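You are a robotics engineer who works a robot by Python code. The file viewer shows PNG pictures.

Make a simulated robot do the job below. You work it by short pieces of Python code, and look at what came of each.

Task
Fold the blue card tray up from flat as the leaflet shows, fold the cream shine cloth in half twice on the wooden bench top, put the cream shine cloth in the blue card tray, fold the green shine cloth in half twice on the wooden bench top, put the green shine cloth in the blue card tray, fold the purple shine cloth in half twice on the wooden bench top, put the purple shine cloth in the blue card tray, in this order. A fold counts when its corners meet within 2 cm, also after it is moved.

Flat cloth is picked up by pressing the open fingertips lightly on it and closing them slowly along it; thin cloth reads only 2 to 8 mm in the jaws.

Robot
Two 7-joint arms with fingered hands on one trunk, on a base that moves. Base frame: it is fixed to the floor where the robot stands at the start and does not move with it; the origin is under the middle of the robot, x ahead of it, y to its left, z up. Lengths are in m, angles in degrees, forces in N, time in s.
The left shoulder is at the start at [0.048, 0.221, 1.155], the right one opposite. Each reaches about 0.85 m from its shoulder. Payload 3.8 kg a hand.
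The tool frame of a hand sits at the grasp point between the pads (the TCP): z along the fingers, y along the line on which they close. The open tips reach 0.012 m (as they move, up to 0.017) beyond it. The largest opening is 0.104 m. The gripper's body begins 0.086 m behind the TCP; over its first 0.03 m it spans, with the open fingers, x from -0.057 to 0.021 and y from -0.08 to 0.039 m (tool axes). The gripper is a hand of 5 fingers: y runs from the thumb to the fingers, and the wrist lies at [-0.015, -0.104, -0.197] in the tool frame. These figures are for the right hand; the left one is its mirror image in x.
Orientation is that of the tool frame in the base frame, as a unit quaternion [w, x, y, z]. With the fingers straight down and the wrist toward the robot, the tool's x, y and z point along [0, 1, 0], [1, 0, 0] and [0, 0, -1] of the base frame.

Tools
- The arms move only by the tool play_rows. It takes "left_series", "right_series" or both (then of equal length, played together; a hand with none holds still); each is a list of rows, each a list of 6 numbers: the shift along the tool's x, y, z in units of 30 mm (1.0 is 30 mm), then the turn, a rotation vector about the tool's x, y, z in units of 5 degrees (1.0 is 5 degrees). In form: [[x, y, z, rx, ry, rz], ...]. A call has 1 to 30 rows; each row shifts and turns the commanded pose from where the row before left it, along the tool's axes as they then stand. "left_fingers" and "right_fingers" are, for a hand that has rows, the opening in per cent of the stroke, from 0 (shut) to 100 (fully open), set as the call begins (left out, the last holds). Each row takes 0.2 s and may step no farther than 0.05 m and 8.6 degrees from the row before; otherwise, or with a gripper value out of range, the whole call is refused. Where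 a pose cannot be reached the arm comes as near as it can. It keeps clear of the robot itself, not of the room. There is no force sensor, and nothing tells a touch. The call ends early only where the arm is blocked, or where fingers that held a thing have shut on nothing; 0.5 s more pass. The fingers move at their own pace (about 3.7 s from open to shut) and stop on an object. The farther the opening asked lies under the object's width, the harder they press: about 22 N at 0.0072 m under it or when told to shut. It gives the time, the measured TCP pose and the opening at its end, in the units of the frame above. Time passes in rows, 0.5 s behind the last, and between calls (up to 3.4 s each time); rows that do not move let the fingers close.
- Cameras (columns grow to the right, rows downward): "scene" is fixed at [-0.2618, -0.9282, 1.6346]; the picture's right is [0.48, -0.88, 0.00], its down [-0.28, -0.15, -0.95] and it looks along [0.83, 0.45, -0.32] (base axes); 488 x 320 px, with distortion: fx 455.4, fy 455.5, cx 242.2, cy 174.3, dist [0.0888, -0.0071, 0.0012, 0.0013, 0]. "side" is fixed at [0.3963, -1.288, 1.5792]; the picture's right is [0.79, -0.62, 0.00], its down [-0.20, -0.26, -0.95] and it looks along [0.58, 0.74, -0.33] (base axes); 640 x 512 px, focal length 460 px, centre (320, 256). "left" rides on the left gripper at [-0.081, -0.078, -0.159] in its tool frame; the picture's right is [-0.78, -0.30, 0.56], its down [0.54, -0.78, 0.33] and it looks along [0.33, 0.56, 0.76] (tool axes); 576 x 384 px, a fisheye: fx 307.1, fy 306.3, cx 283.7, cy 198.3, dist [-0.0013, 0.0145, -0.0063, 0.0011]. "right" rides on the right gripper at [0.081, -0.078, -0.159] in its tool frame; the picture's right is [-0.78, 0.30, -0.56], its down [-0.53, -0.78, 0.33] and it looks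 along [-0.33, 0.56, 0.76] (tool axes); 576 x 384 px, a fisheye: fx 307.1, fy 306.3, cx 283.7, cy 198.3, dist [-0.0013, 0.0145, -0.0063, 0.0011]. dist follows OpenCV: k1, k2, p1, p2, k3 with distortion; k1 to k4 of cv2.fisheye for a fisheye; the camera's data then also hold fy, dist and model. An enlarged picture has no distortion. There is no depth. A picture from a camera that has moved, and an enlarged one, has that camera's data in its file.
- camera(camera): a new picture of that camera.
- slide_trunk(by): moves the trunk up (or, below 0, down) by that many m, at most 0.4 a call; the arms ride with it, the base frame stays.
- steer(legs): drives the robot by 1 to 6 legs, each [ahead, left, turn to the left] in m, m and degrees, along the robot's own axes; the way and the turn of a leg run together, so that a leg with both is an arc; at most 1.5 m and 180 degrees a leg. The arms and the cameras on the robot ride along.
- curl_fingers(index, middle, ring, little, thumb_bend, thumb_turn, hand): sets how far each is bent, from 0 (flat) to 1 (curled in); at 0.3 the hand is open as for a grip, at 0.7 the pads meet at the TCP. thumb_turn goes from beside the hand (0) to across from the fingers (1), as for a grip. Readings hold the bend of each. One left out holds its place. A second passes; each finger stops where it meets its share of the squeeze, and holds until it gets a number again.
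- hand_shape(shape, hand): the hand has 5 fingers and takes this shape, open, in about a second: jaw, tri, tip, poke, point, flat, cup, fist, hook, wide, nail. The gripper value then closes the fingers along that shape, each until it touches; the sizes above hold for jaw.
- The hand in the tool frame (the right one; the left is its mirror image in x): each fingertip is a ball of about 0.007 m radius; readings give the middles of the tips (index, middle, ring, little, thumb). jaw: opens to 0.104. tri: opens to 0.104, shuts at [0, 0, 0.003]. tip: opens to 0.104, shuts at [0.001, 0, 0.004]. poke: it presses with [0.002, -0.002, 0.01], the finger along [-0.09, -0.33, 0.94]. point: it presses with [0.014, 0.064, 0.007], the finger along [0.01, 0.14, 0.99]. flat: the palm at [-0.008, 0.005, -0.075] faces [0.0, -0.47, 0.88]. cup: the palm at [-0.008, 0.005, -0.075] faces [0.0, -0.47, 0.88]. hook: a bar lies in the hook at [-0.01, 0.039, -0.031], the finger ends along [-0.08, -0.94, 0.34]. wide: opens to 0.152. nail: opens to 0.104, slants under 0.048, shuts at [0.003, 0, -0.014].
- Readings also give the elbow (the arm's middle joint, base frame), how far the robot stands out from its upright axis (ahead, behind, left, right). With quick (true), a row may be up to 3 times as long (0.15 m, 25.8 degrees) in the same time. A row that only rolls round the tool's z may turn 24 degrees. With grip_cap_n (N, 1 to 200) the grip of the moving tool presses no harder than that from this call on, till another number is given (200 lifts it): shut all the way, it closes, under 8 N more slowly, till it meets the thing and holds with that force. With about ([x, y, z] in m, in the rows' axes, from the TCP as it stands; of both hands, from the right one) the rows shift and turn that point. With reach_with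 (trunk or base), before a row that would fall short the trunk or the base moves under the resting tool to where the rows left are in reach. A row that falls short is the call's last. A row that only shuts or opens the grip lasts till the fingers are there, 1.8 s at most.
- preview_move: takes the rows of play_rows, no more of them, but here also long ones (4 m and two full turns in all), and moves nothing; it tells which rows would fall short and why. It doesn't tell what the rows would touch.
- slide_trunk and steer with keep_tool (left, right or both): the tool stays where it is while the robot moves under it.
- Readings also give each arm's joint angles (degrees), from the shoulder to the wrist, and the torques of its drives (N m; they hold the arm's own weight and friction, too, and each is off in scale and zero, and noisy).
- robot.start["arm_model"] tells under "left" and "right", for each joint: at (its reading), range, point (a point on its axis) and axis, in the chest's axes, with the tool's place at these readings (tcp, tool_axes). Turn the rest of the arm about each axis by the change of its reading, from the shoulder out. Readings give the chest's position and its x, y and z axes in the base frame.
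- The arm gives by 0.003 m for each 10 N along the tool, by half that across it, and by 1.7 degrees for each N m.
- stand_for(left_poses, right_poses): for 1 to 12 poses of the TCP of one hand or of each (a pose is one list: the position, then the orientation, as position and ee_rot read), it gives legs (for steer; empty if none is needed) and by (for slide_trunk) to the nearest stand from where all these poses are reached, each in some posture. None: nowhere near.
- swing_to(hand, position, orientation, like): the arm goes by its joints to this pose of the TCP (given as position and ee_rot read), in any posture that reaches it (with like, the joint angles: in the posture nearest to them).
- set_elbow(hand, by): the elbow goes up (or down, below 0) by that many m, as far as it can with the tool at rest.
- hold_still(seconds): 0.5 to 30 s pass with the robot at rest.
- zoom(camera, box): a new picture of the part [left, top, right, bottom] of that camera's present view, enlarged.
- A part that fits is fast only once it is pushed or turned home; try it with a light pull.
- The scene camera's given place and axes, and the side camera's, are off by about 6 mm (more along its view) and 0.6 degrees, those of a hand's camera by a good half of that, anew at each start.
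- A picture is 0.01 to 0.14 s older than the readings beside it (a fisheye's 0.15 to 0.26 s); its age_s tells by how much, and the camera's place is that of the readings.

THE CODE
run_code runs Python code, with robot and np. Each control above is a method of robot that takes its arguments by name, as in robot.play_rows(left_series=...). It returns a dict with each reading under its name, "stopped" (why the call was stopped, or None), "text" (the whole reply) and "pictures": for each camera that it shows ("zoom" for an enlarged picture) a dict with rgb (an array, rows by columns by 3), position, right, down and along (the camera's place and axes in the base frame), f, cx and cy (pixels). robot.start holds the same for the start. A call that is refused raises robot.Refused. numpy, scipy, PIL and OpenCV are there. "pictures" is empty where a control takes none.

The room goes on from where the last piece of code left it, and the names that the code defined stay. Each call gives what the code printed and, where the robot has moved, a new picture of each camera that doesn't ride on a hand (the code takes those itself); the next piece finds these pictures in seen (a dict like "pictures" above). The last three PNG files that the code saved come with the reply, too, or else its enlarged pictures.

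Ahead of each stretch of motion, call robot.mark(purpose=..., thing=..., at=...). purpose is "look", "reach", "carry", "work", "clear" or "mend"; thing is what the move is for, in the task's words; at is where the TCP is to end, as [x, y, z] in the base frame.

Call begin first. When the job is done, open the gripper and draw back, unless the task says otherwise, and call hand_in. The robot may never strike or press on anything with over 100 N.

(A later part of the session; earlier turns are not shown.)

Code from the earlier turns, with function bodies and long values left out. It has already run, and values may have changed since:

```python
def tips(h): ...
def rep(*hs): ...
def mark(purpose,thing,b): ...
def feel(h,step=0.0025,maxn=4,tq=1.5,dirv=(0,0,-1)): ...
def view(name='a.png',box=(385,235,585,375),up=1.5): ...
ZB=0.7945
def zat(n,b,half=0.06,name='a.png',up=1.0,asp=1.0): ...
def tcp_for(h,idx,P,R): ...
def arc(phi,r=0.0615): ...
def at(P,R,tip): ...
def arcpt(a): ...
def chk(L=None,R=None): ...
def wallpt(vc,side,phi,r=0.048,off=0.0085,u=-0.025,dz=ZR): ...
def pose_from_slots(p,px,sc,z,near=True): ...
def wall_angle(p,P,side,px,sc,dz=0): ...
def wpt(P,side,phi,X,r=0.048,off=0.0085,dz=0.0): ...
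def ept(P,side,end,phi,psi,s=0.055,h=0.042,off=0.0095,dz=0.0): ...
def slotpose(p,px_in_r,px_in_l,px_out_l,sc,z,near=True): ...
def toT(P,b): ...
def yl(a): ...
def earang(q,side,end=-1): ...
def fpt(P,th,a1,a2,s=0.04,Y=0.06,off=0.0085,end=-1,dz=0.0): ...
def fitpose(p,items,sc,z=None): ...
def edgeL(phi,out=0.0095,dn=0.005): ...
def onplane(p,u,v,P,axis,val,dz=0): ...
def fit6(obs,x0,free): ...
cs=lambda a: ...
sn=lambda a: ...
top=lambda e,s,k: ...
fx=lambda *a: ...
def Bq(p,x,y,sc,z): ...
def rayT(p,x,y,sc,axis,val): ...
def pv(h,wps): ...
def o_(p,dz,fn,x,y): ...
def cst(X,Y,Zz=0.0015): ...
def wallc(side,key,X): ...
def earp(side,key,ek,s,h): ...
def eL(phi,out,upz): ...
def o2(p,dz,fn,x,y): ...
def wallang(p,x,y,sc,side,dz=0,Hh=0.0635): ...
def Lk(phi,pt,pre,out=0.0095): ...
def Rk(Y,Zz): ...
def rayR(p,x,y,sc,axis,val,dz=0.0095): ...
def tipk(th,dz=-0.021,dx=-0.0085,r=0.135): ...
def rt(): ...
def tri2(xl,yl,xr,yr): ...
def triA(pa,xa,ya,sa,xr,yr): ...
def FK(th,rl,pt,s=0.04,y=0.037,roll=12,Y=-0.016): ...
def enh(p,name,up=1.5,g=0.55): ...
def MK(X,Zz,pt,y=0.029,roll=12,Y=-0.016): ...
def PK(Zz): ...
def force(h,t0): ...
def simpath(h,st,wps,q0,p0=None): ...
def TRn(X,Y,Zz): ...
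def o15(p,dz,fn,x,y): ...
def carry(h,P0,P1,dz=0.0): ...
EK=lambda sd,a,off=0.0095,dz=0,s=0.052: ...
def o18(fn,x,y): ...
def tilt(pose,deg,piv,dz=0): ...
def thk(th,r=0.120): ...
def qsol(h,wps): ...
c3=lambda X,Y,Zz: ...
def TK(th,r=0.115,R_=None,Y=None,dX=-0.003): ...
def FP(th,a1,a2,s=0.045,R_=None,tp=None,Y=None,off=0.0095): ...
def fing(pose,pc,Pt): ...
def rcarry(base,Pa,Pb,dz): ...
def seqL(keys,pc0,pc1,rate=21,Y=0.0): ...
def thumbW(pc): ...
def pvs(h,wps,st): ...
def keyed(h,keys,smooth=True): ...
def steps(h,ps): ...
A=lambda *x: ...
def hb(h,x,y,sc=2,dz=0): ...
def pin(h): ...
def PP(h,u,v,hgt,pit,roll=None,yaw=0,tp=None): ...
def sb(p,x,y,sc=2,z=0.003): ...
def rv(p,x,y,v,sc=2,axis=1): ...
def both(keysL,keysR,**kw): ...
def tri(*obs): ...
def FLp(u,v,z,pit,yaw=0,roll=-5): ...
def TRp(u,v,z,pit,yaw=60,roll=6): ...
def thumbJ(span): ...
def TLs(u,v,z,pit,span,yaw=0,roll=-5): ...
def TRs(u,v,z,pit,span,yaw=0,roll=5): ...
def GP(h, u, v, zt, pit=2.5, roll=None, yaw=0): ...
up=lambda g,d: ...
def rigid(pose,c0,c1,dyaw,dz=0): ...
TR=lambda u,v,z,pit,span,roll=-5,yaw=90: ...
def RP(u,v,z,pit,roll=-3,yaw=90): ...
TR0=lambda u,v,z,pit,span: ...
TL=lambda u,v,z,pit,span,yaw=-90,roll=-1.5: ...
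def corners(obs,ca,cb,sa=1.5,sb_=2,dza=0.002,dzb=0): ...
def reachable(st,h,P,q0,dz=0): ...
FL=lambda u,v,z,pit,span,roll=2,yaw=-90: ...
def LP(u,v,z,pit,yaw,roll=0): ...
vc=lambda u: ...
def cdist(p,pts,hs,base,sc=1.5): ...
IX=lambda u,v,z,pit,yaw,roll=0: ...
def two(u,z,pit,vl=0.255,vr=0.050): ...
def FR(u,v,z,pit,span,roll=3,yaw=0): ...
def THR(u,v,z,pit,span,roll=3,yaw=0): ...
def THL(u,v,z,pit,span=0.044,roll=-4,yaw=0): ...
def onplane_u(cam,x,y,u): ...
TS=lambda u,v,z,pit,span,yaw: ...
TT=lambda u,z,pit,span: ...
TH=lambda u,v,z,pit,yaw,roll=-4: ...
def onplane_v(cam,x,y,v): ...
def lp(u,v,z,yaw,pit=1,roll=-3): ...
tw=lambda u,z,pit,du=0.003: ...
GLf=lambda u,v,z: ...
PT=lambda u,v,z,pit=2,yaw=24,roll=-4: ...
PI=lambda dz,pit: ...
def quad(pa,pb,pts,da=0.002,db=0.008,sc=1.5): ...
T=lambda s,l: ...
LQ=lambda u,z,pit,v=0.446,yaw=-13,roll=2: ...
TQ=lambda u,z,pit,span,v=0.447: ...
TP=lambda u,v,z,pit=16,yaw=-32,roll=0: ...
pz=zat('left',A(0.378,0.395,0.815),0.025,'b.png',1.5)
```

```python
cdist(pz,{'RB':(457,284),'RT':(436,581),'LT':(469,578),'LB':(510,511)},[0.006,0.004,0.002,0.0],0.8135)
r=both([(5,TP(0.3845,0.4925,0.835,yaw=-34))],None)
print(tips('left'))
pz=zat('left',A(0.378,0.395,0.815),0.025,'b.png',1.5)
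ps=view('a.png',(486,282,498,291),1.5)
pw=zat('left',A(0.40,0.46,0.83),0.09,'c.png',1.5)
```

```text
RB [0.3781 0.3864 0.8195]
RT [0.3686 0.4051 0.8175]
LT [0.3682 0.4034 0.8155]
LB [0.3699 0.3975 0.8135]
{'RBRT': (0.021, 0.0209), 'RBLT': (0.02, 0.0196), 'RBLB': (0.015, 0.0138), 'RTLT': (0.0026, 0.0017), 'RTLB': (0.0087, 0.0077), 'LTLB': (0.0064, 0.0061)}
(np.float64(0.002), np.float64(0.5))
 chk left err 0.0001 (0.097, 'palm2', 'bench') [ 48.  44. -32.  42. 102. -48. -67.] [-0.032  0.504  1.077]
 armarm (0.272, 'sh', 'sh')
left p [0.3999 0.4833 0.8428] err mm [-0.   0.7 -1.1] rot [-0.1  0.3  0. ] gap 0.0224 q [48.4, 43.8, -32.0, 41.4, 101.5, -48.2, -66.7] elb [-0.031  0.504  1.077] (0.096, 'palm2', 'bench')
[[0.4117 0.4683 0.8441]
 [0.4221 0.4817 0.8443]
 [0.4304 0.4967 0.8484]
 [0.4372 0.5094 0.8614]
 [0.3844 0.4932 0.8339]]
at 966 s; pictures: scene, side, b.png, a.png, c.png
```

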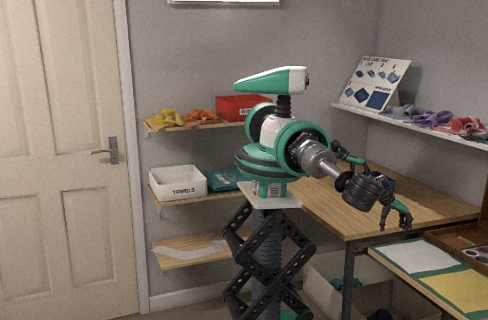

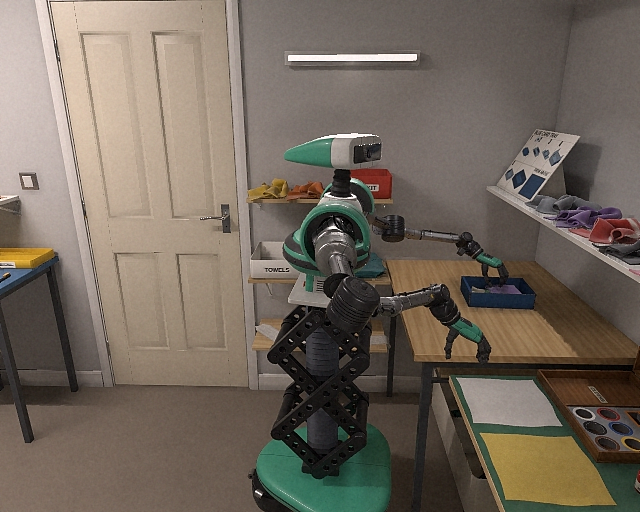

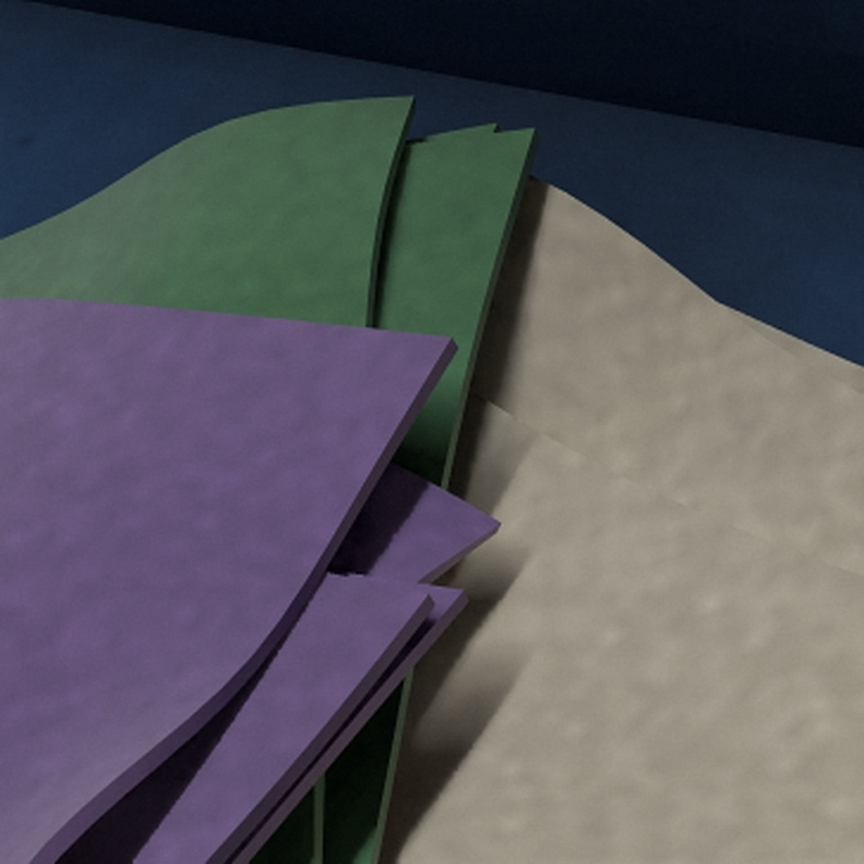

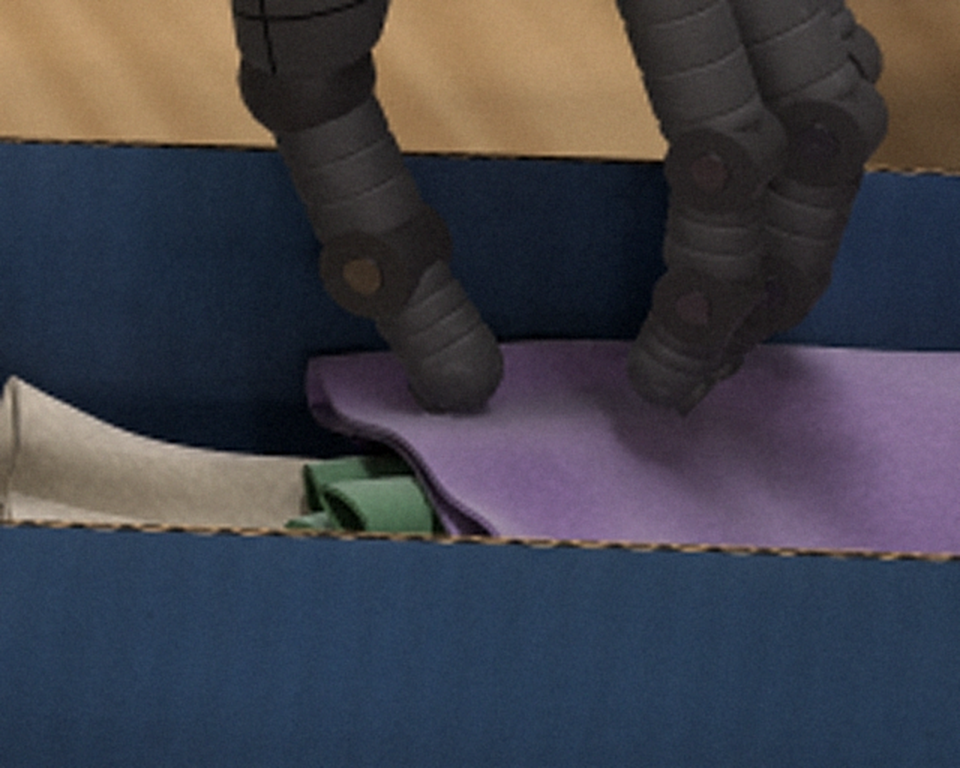

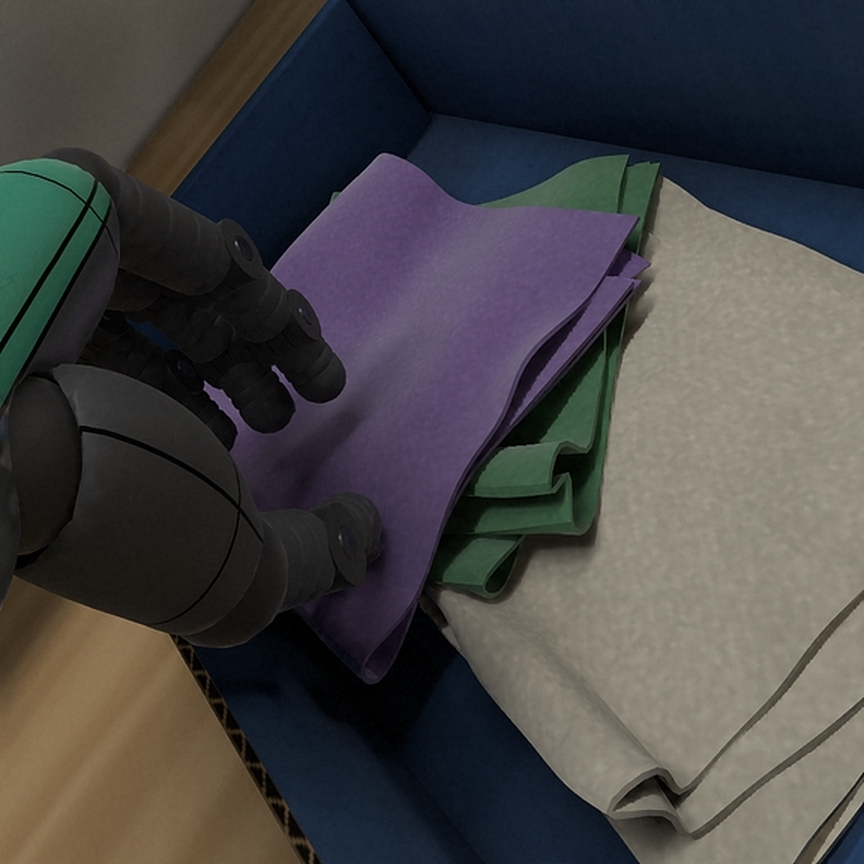

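```python
cdist(pz,{'RB':(455,338),'RT':(430,595),'LT':(466,591),'LB':(499,523)},[0.006,0.004,0.002,0.0],0.8135)
```

```text
RB [0.376  0.3894 0.8195]
RT [0.3686 0.4062 0.8175]
LT [0.3681 0.4044 0.8155]
LB [0.3701 0.3983 0.8135]
{'RBRT': (0.0184, 0.0183), 'RBLT': (0.0174, 0.0169), 'RBLB': (0.0122, 0.0106), 'RTLT': (0.0028, 0.0019), 'RTLB': (0.009, 0.0081), 'LTLB': (0.0067, 0.0064)}
at 966 s; pictures: none, as the robot has not moved
```

```python
r=both([(4,TP(0.382,0.4975,0.835,yaw=-38))],None)
print(tips('left'))
pz=zat('left',A(0.378,0.395,0.815),0.025,'b.png',1.5)
ps=view('a.png',(486,282,498,291),1.5)
pw=zat('left',A(0.40,0.46,0.83),0.09,'c.png',1.5)
```

```text
(np.float64(0.0016), np.float64(1.2))
 chk left err 0.0 (0.097, 'palm2', 'bench') [ 51.  42. -31.  35. 103. -53. -74.] [-0.021  0.496  1.083]
 armarm (0.272, 'sh', 'sh')
left p [0.3968 0.4872 0.8439] err mm [ 0.1  0.7 -0. ] rot [-0.3 -0.   0.1] gap 0.0224 q [51.4, 42.1, -30.9, 35.1, 103.0, -53.5, -74.2] elb [-0.02   0.496  1.083] (0.098, 'palm2', 'bench')
[[0.4075 0.4714 0.8453]
 [0.4188 0.4841 0.8455]
 [0.4281 0.4985 0.8496]
 [0.4357 0.5108 0.8626]
 [0.3821 0.4981 0.8349]]
at 967 s; pictures: scene, side, b.png, a.png, c.png
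```

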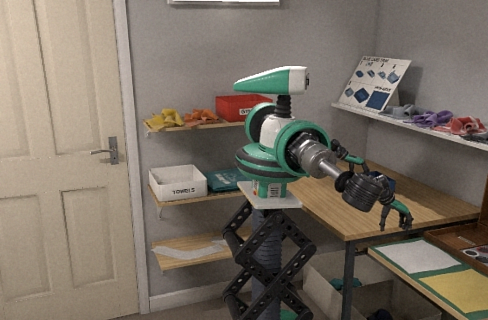

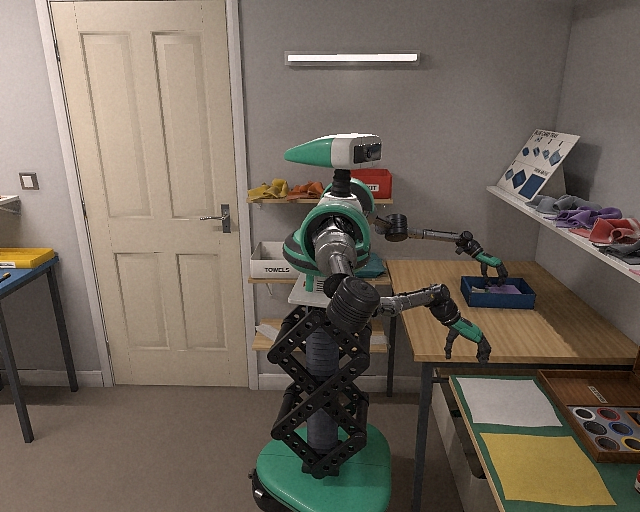

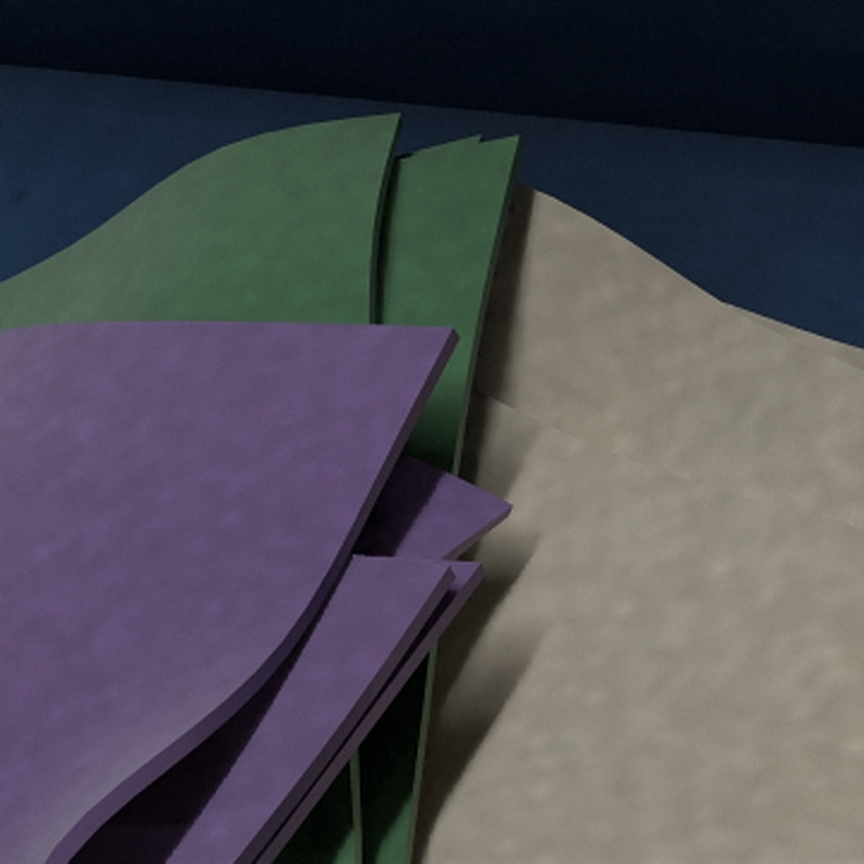

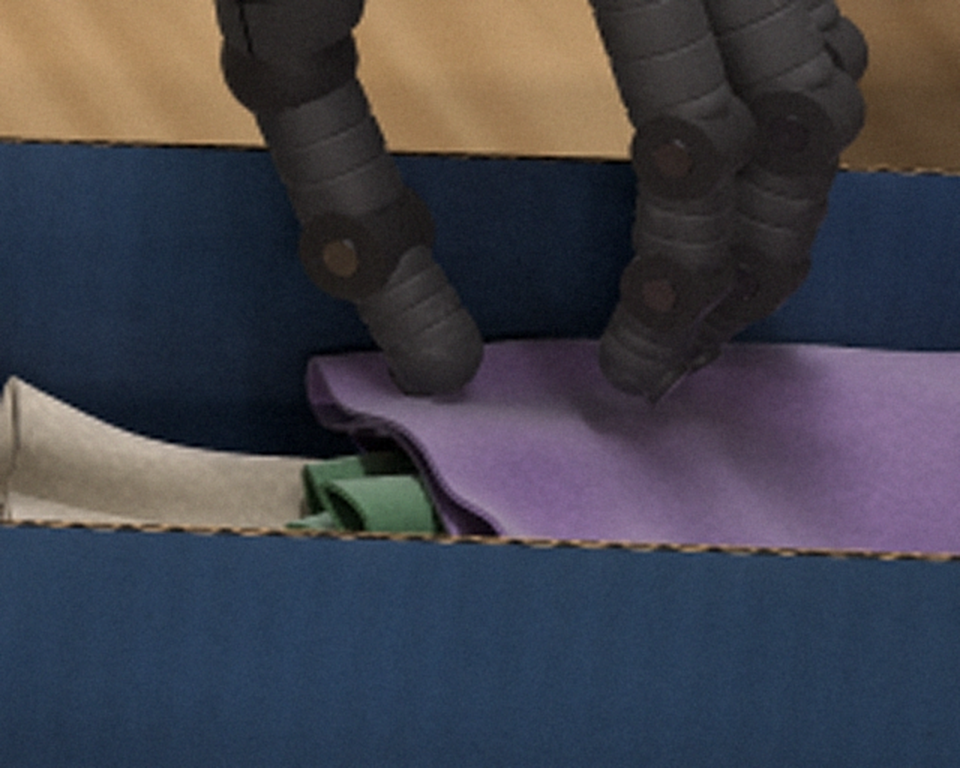

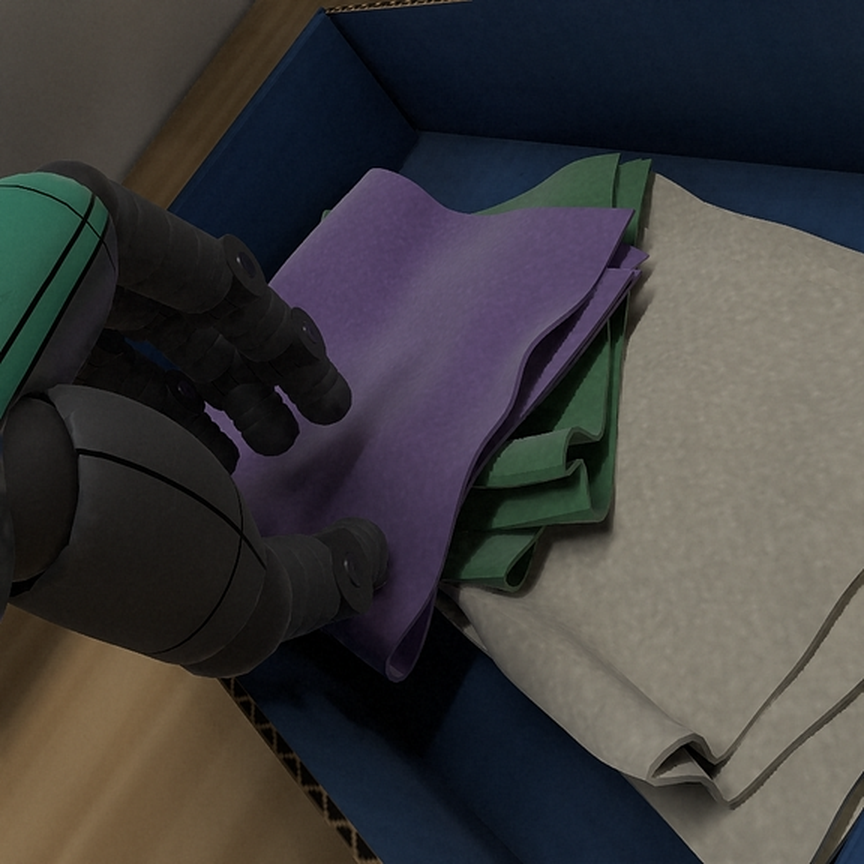

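```python
cdist(pz,{'RB':(456,328),'RT':(450,566),'LT':(482,563),'LB':(511,505)},[0.006,0.004,0.002,0.0],0.8135)
r=both([(2,TP(0.383,0.497,0.843,yaw=-36)),(4,TP(0.386,0.484,0.845,yaw=-32)),(6,TP(0.386,0.4805,0.839,yaw=-32))],None)
print(tips('left'))
pz=zat('left',A(0.378,0.395,0.815),0.025,'b.png',1.5)
ps=view('a.png',(486,282,498,291),1.5)
pw=zat('left',A(0.40,0.46,0.83),0.09,'c.png',1.5)
```

```text
RB [0.3756 0.3887 0.8195]
RT [0.3683 0.4052 0.8175]
LT [0.3678 0.4035 0.8155]
LB [0.3695 0.3977 0.8135]
{'RBRT': (0.0182, 0.018), 'RBLT': (0.0172, 0.0167), 'RBLB': (0.0124, 0.0109), 'RTLT': (0.0027, 0.0018), 'RTLB': (0.0086, 0.0076), 'LTLB': (0.0063, 0.006)}
(np.float64(0.0069), np.float64(2.3))
 chk left err 0.0 (0.098, 'elb', 'upper') [ 46.  45. -33.  48.  99. -44. -60.] [-0.039  0.51   1.074]
 armarm (0.272, 'sh', 'sh')
left p [0.4019 0.472  0.8475] err mm [ 0.1  0.9 -0.4] rot [-0.1  0.   0.1] gap 0.0224 q [47.1, 46.1, -35.7, 47.3, 101.6, -43.7, -60.4] elb [-0.039  0.512  1.078] (0.099, 'elb', 'upper')
[[0.4141 0.4574 0.8489]
 [0.4241 0.4712 0.8491]
 [0.4318 0.4865 0.8532]
 [0.4381 0.4994 0.8662]
 [0.3861 0.4814 0.8386]]
at 969 s; pictures: scene, side, b.png, a.png, c.png
```

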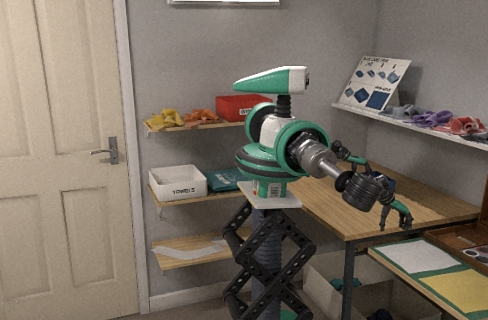

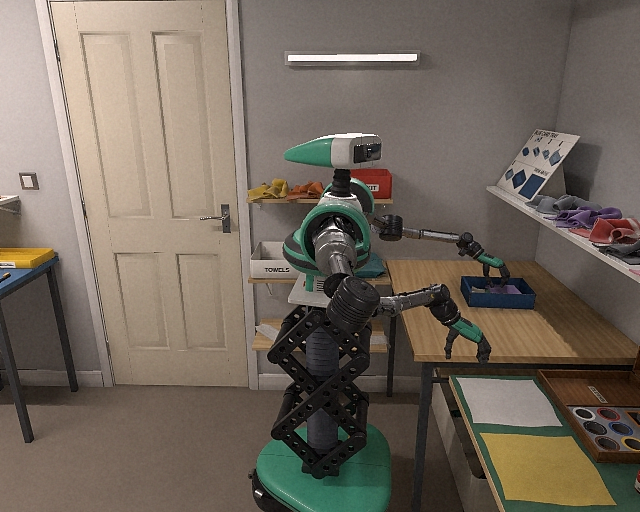

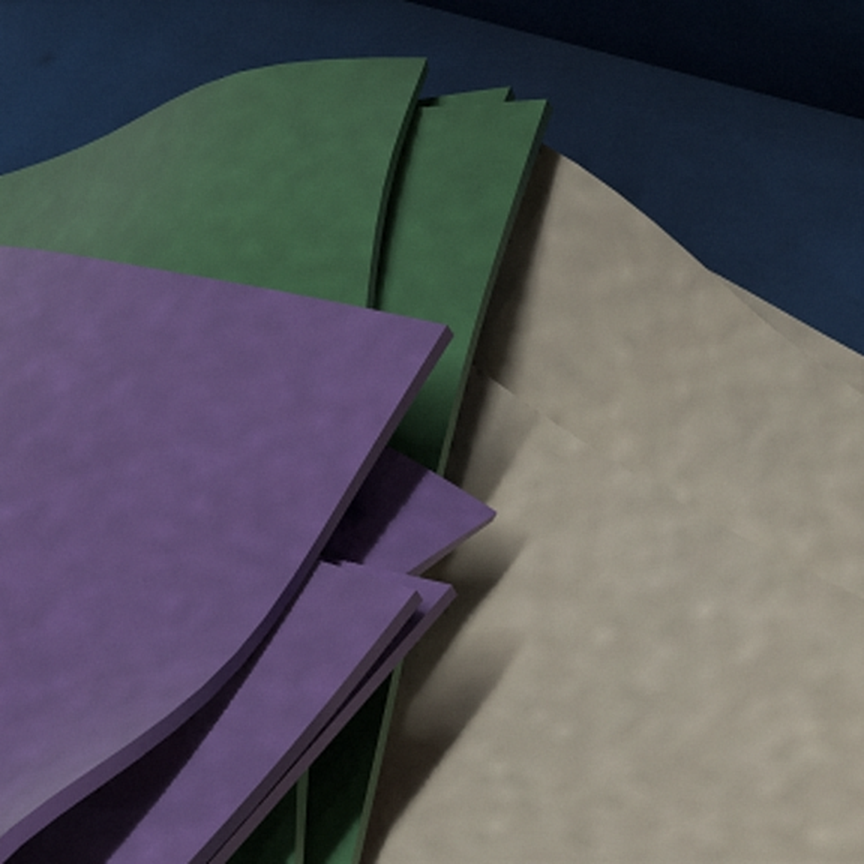

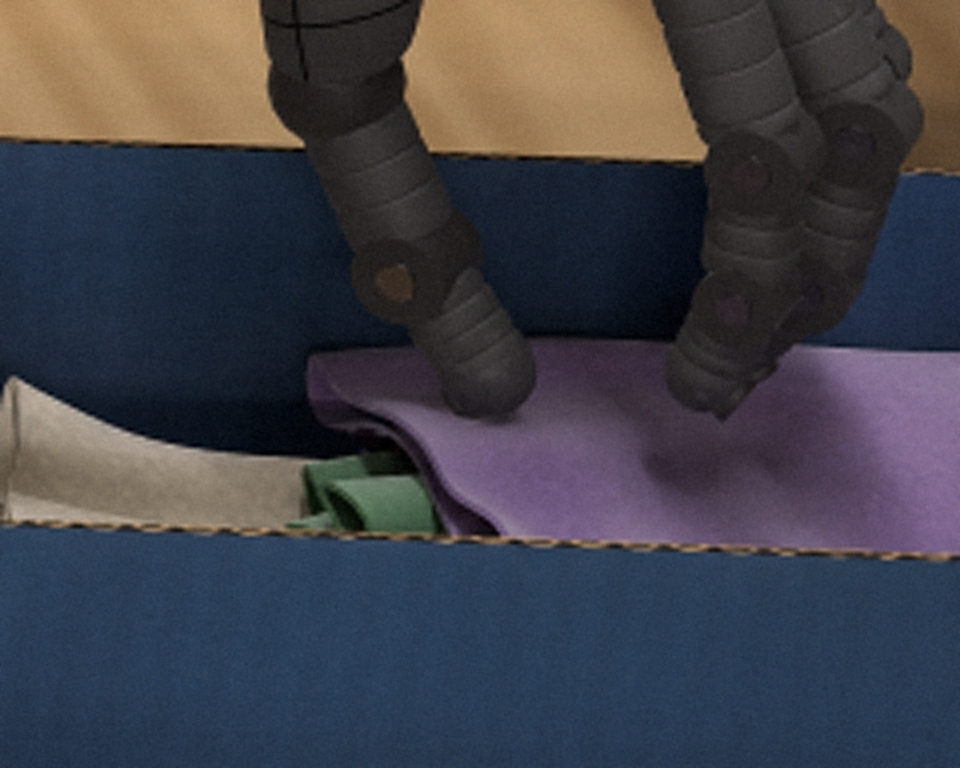

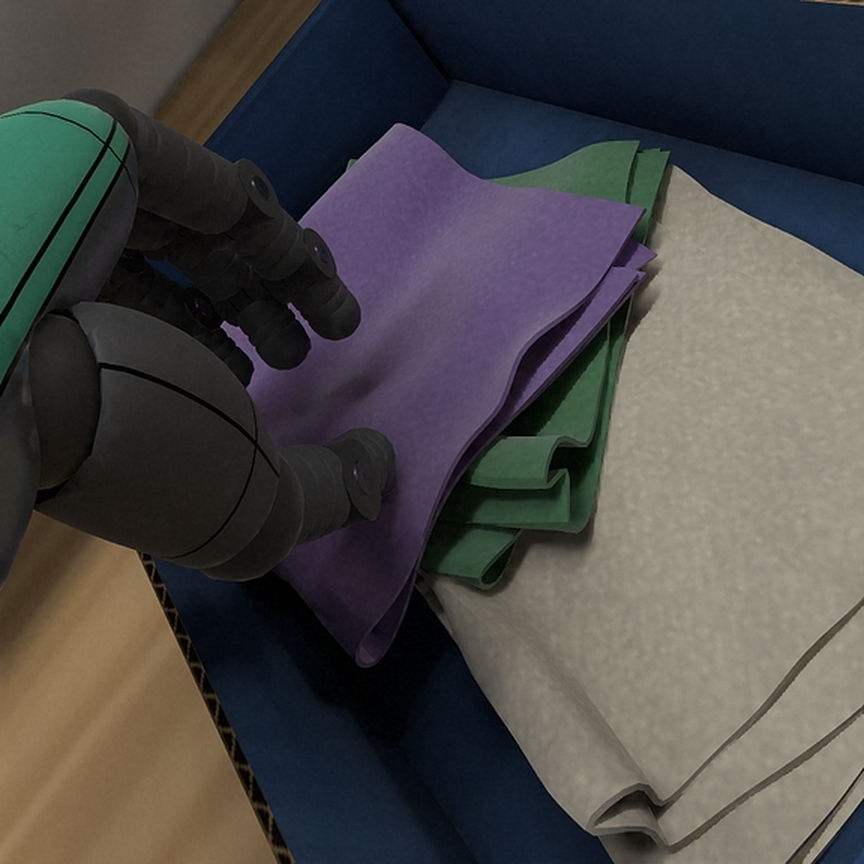

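```python
cdist(pz,{'RB':(450,325),'RT':(417,591),'LT':(454,586),'LB':(495,512)},[0.006,0.004,0.002,0.0],0.8135)
r=both([(2,TP(0.386,0.4815,0.8355,yaw=-32)),(7,TP(0.383,0.490,0.8335,yaw=-33))],None)
print(tips('left'))
pz=zat('left',A(0.378,0.395,0.815),0.025,'b.png',1.5)
ps=view('a.png',(486,282,498,291),1.5)
pw=zat('left',A(0.40,0.46,0.83),0.09,'c.png',1.5)
```

```text
RB [0.3765 0.3893 0.8195]
RT [0.3691 0.4058 0.8175]
LT [0.3686 0.4039 0.8155]
LB [0.3705 0.3977 0.8135]
{'RBRT': (0.0183, 0.0181), 'RBLT': (0.0172, 0.0167), 'RBLB': (0.012, 0.0104), 'RTLT': (0.0028, 0.0019), 'RTLB': (0.0092, 0.0082), 'LTLB': (0.0068, 0.0065)}
(np.float64(0.0024), np.float64(0.3))
 chk left err 0.0001 (0.096, 'palm2', 'bench') [ 47.  45. -35.  44. 103. -46. -65.] [-0.036  0.509  1.078]
 armarm (0.272, 'sh', 'sh')
left p [0.3984 0.4808 0.8422] err mm [-0.2  0.5 -0.2] rot [-0.1  0.   0. ] gap 0.0224 q [47.4, 45.3, -34.3, 44.2, 103.1, -45.8, -64.7] elb [-0.037  0.508  1.078] (0.097, 'palm2', 'bench')
[[0.4104 0.466  0.8436]
 [0.4206 0.4796 0.8438]
 [0.4286 0.4947 0.8479]
 [0.4351 0.5075 0.861 ]
 [0.3828 0.4904 0.8333]]
at 971 s; pictures: scene, side, b.png, a.png, c.png
```

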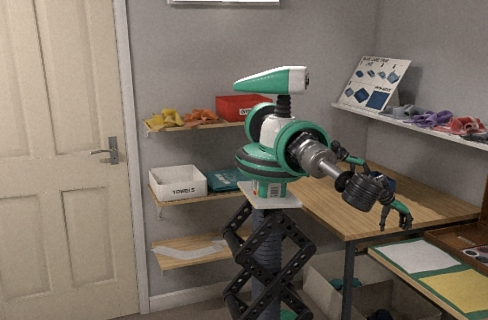

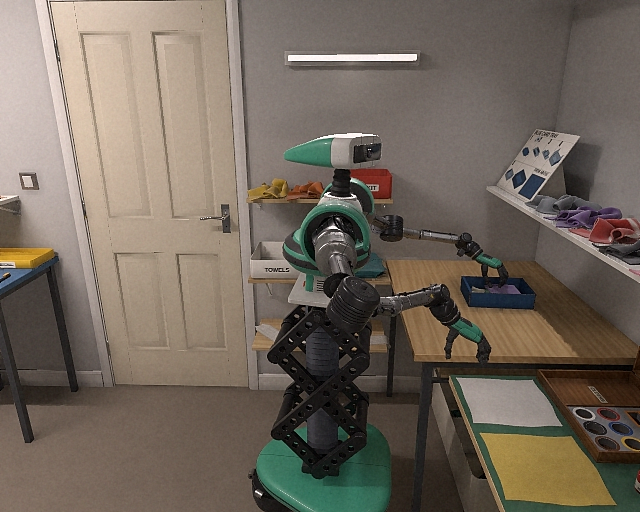

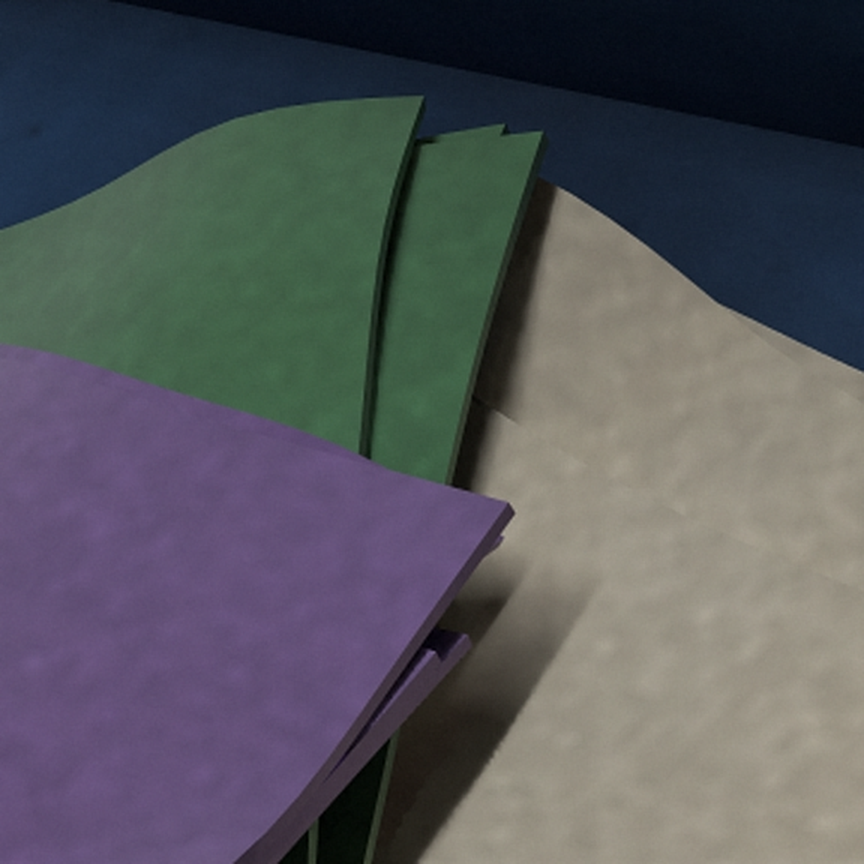

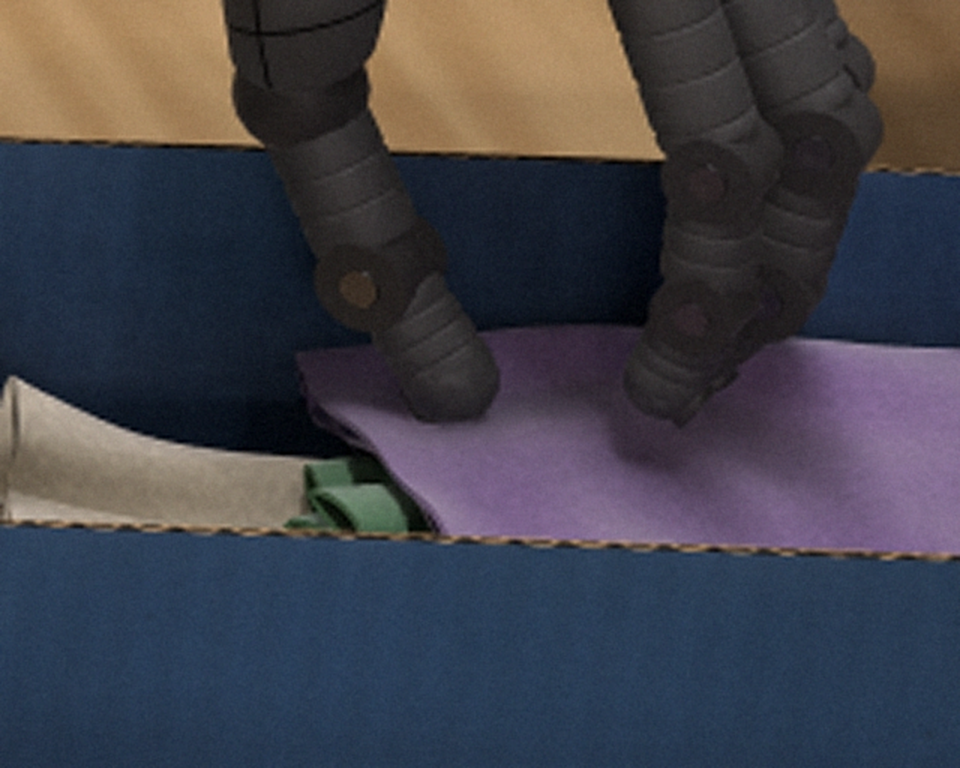

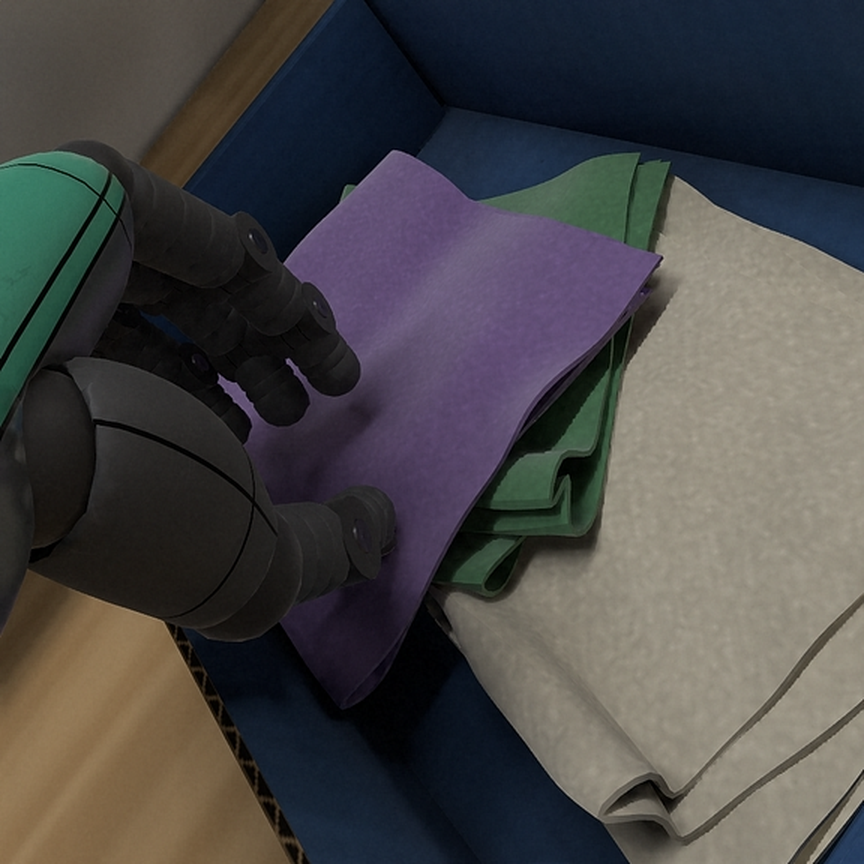

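```python
cdist(pz,{'RB':(513,504),'RT':(435,650),'LT':(469,636),'LB':(503,539)},[0.006,0.004,0.002,0.0],0.8135)
mark('clear','purple shine cloth',TP(0.365,0.465,0.892,pit=14,yaw=-28)[0])
r=both([(3,TP(0.383,0.490,0.846,yaw=-33)),(5,TP(0.381,0.487,0.866,yaw=-32)),(8,TP(0.365,0.465,0.892,pit=14,yaw=-28))],None)
print(tips('left'))
pz=zat('left',A(0.378,0.395,0.815),0.03,'b.png',1.5)
pc=zat('left',A(0.292,0.395,0.805),0.025,'a.png',1.5)
pw=zat('left',A(0.39,0.44,0.82),0.15,'c.png',1.5)
```

```text
RB [0.3656 0.3995 0.8195]
RT [0.3659 0.409  0.8175]
LT [0.3659 0.4066 0.8155]
LB [0.3692 0.3989 0.8135]
{'RBRT': (0.0098, 0.0096), 'RBLT': (0.0082, 0.0072), 'RBLB': (0.007, 0.0036), 'RTLT': (0.0031, 0.0024), 'RTLB': (0.0114, 0.0107), 'LTLB': (0.0086, 0.0084)}
(np.float64(0.015), np.float64(1.9))
 chk left err 0.0001 (0.059, 'elb', 'upper') [ 45.  58. -40.  69.  92. -40. -34.] [-0.07   0.553  1.102]
 armarm (0.272, 'sh', 'sh')
left p [0.3819 0.4569 0.9001] err mm [ 0.2  0.3 -0.2] rot [ 0.  -0.1  0.1] gap 0.0224 q [44.0, 57.3, -39.3, 69.2, 90.8, -40.1, -33.8] elb [-0.07   0.552  1.1  ] (0.059, 'elb', 'upper')
[[0.3952 0.4432 0.9008]
 [0.4042 0.4576 0.901 ]
 [0.411  0.4733 0.9052]
 [0.4166 0.4865 0.9184]
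 [0.3652 0.4653 0.8918]]
at 973 s; pictures: scene, side, b.png, a.png, c.png
```

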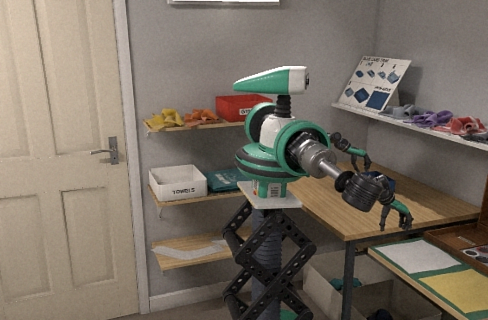

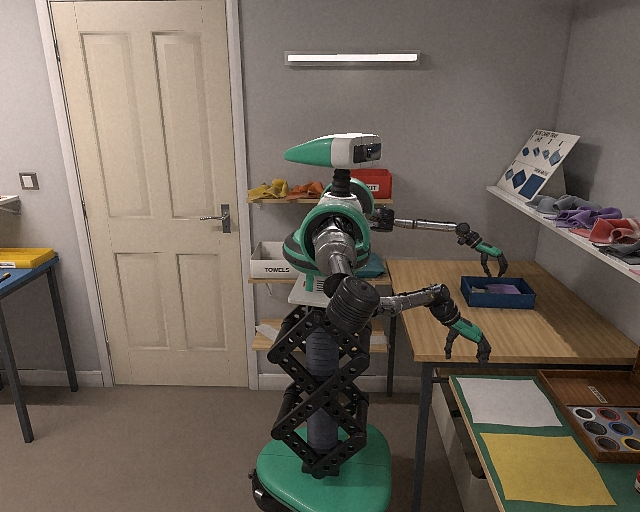

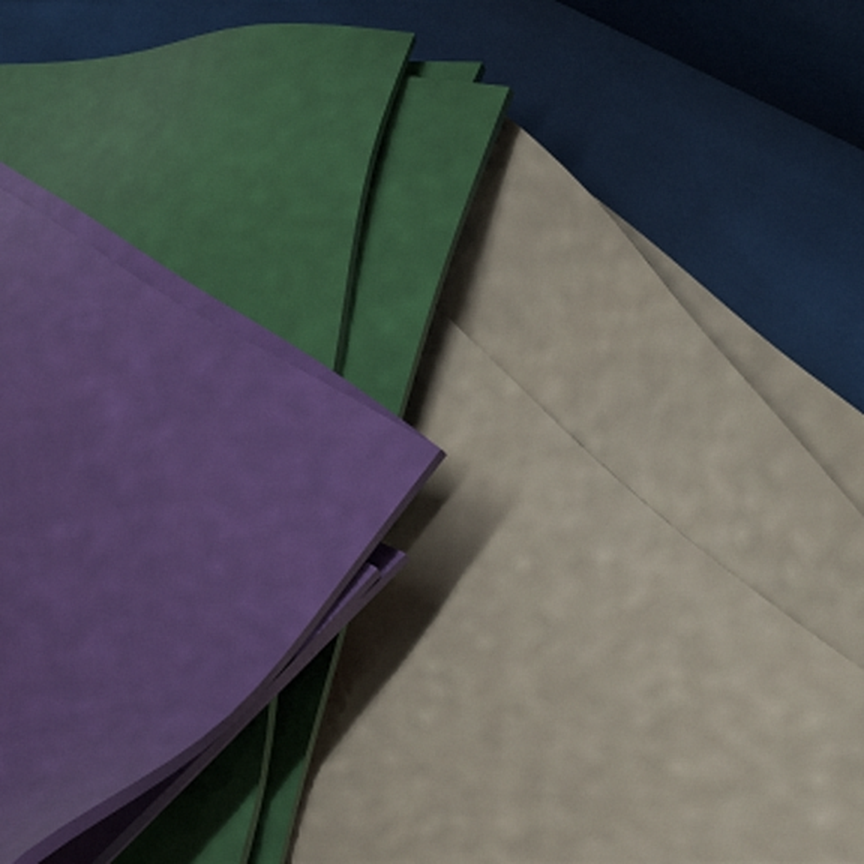

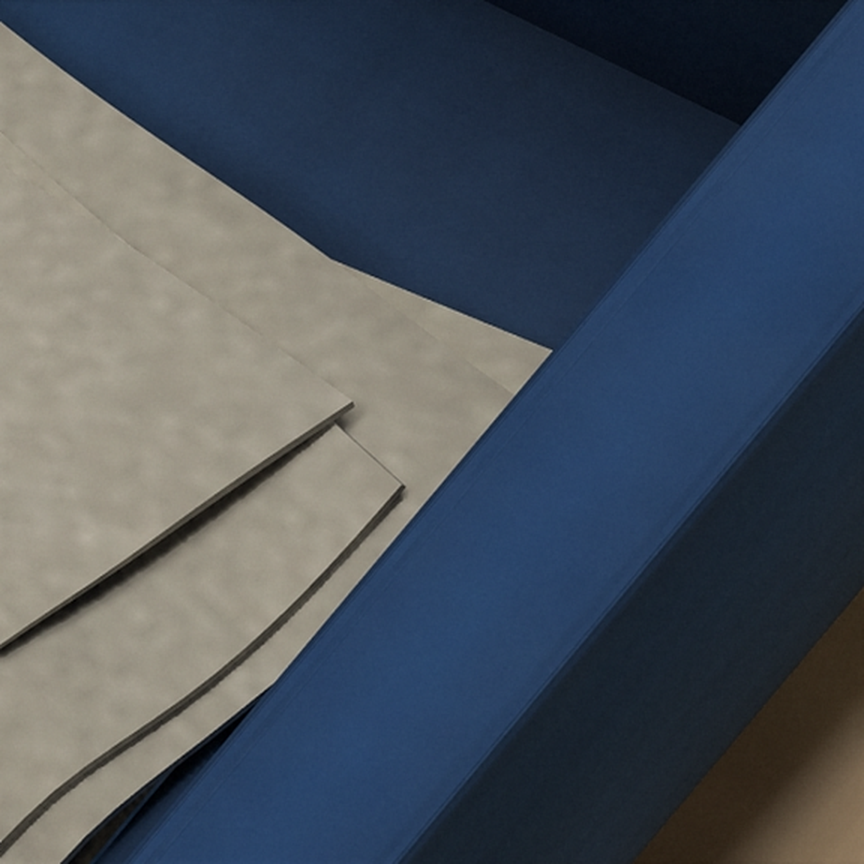

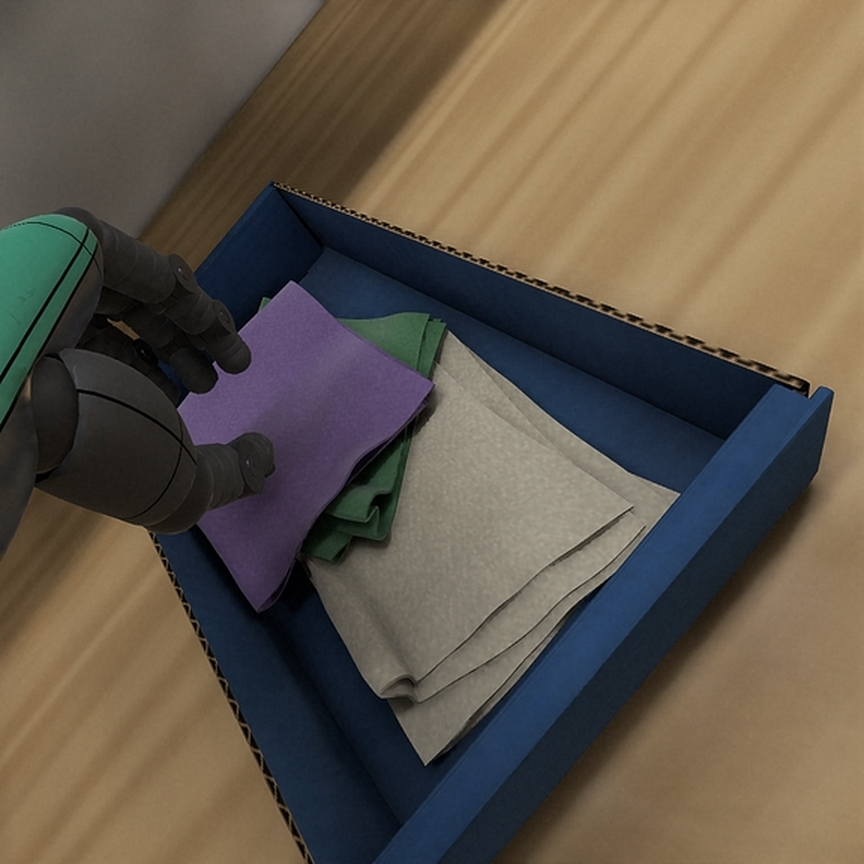

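```python
cdist(pz,{'RB':(444,452),'RT':(375,566),'LT':(404,552)},[0.006,0.004,0.002],0.8135)
cdist(pz,{'g1':(414,34),'g2':(509,87),'g3':(482,62)},[0.006,0.003,0.001],0.807)
cdist(pc,{'c1':(353,403),'c2':(404,485),'edge':(552,350)},[0.0065,0.0045,0.001],ZB+0.0045)
pg=zat('left',A(0.388,0.375,0.812),0.013,'b.png',1.5)
pg2=zat('left',A(0.375,0.445,0.815),0.035,'a.png',1.5)
pg3=zat('left',A(0.48,0.395,0.82),0.03,'c.png',1.5)
```

```text
RB [0.3703 0.3971 0.8195]
RT [0.3703 0.4068 0.8175]
LT [0.3703 0.4044 0.8155]
{'RBRT': (0.0099, 0.0097), 'RBLT': (0.0084, 0.0074), 'RTLT': (0.0031, 0.0024)}
g1 [0.399  0.3663 0.813 ]
g2 [0.3909 0.3662 0.81  ]
g3 [0.3956 0.3645 0.808 ]
{'g1g2': (0.0087, 0.0082), 'g1g3': (0.0063, 0.0038), 'g2g3': (0.0054, 0.0051)}
c1 [0.2928 0.3969 0.8055]
c2 [0.2877 0.4002 0.8035]
edge [0.2859 0.384  0.8   ]
{'c1c2': (0.0064, 0.0061), 'c1edge': (0.0156, 0.0146), 'c2edge': (0.0167, 0.0163)}
at 973 s; pictures: b.png, a.png, c.png
```

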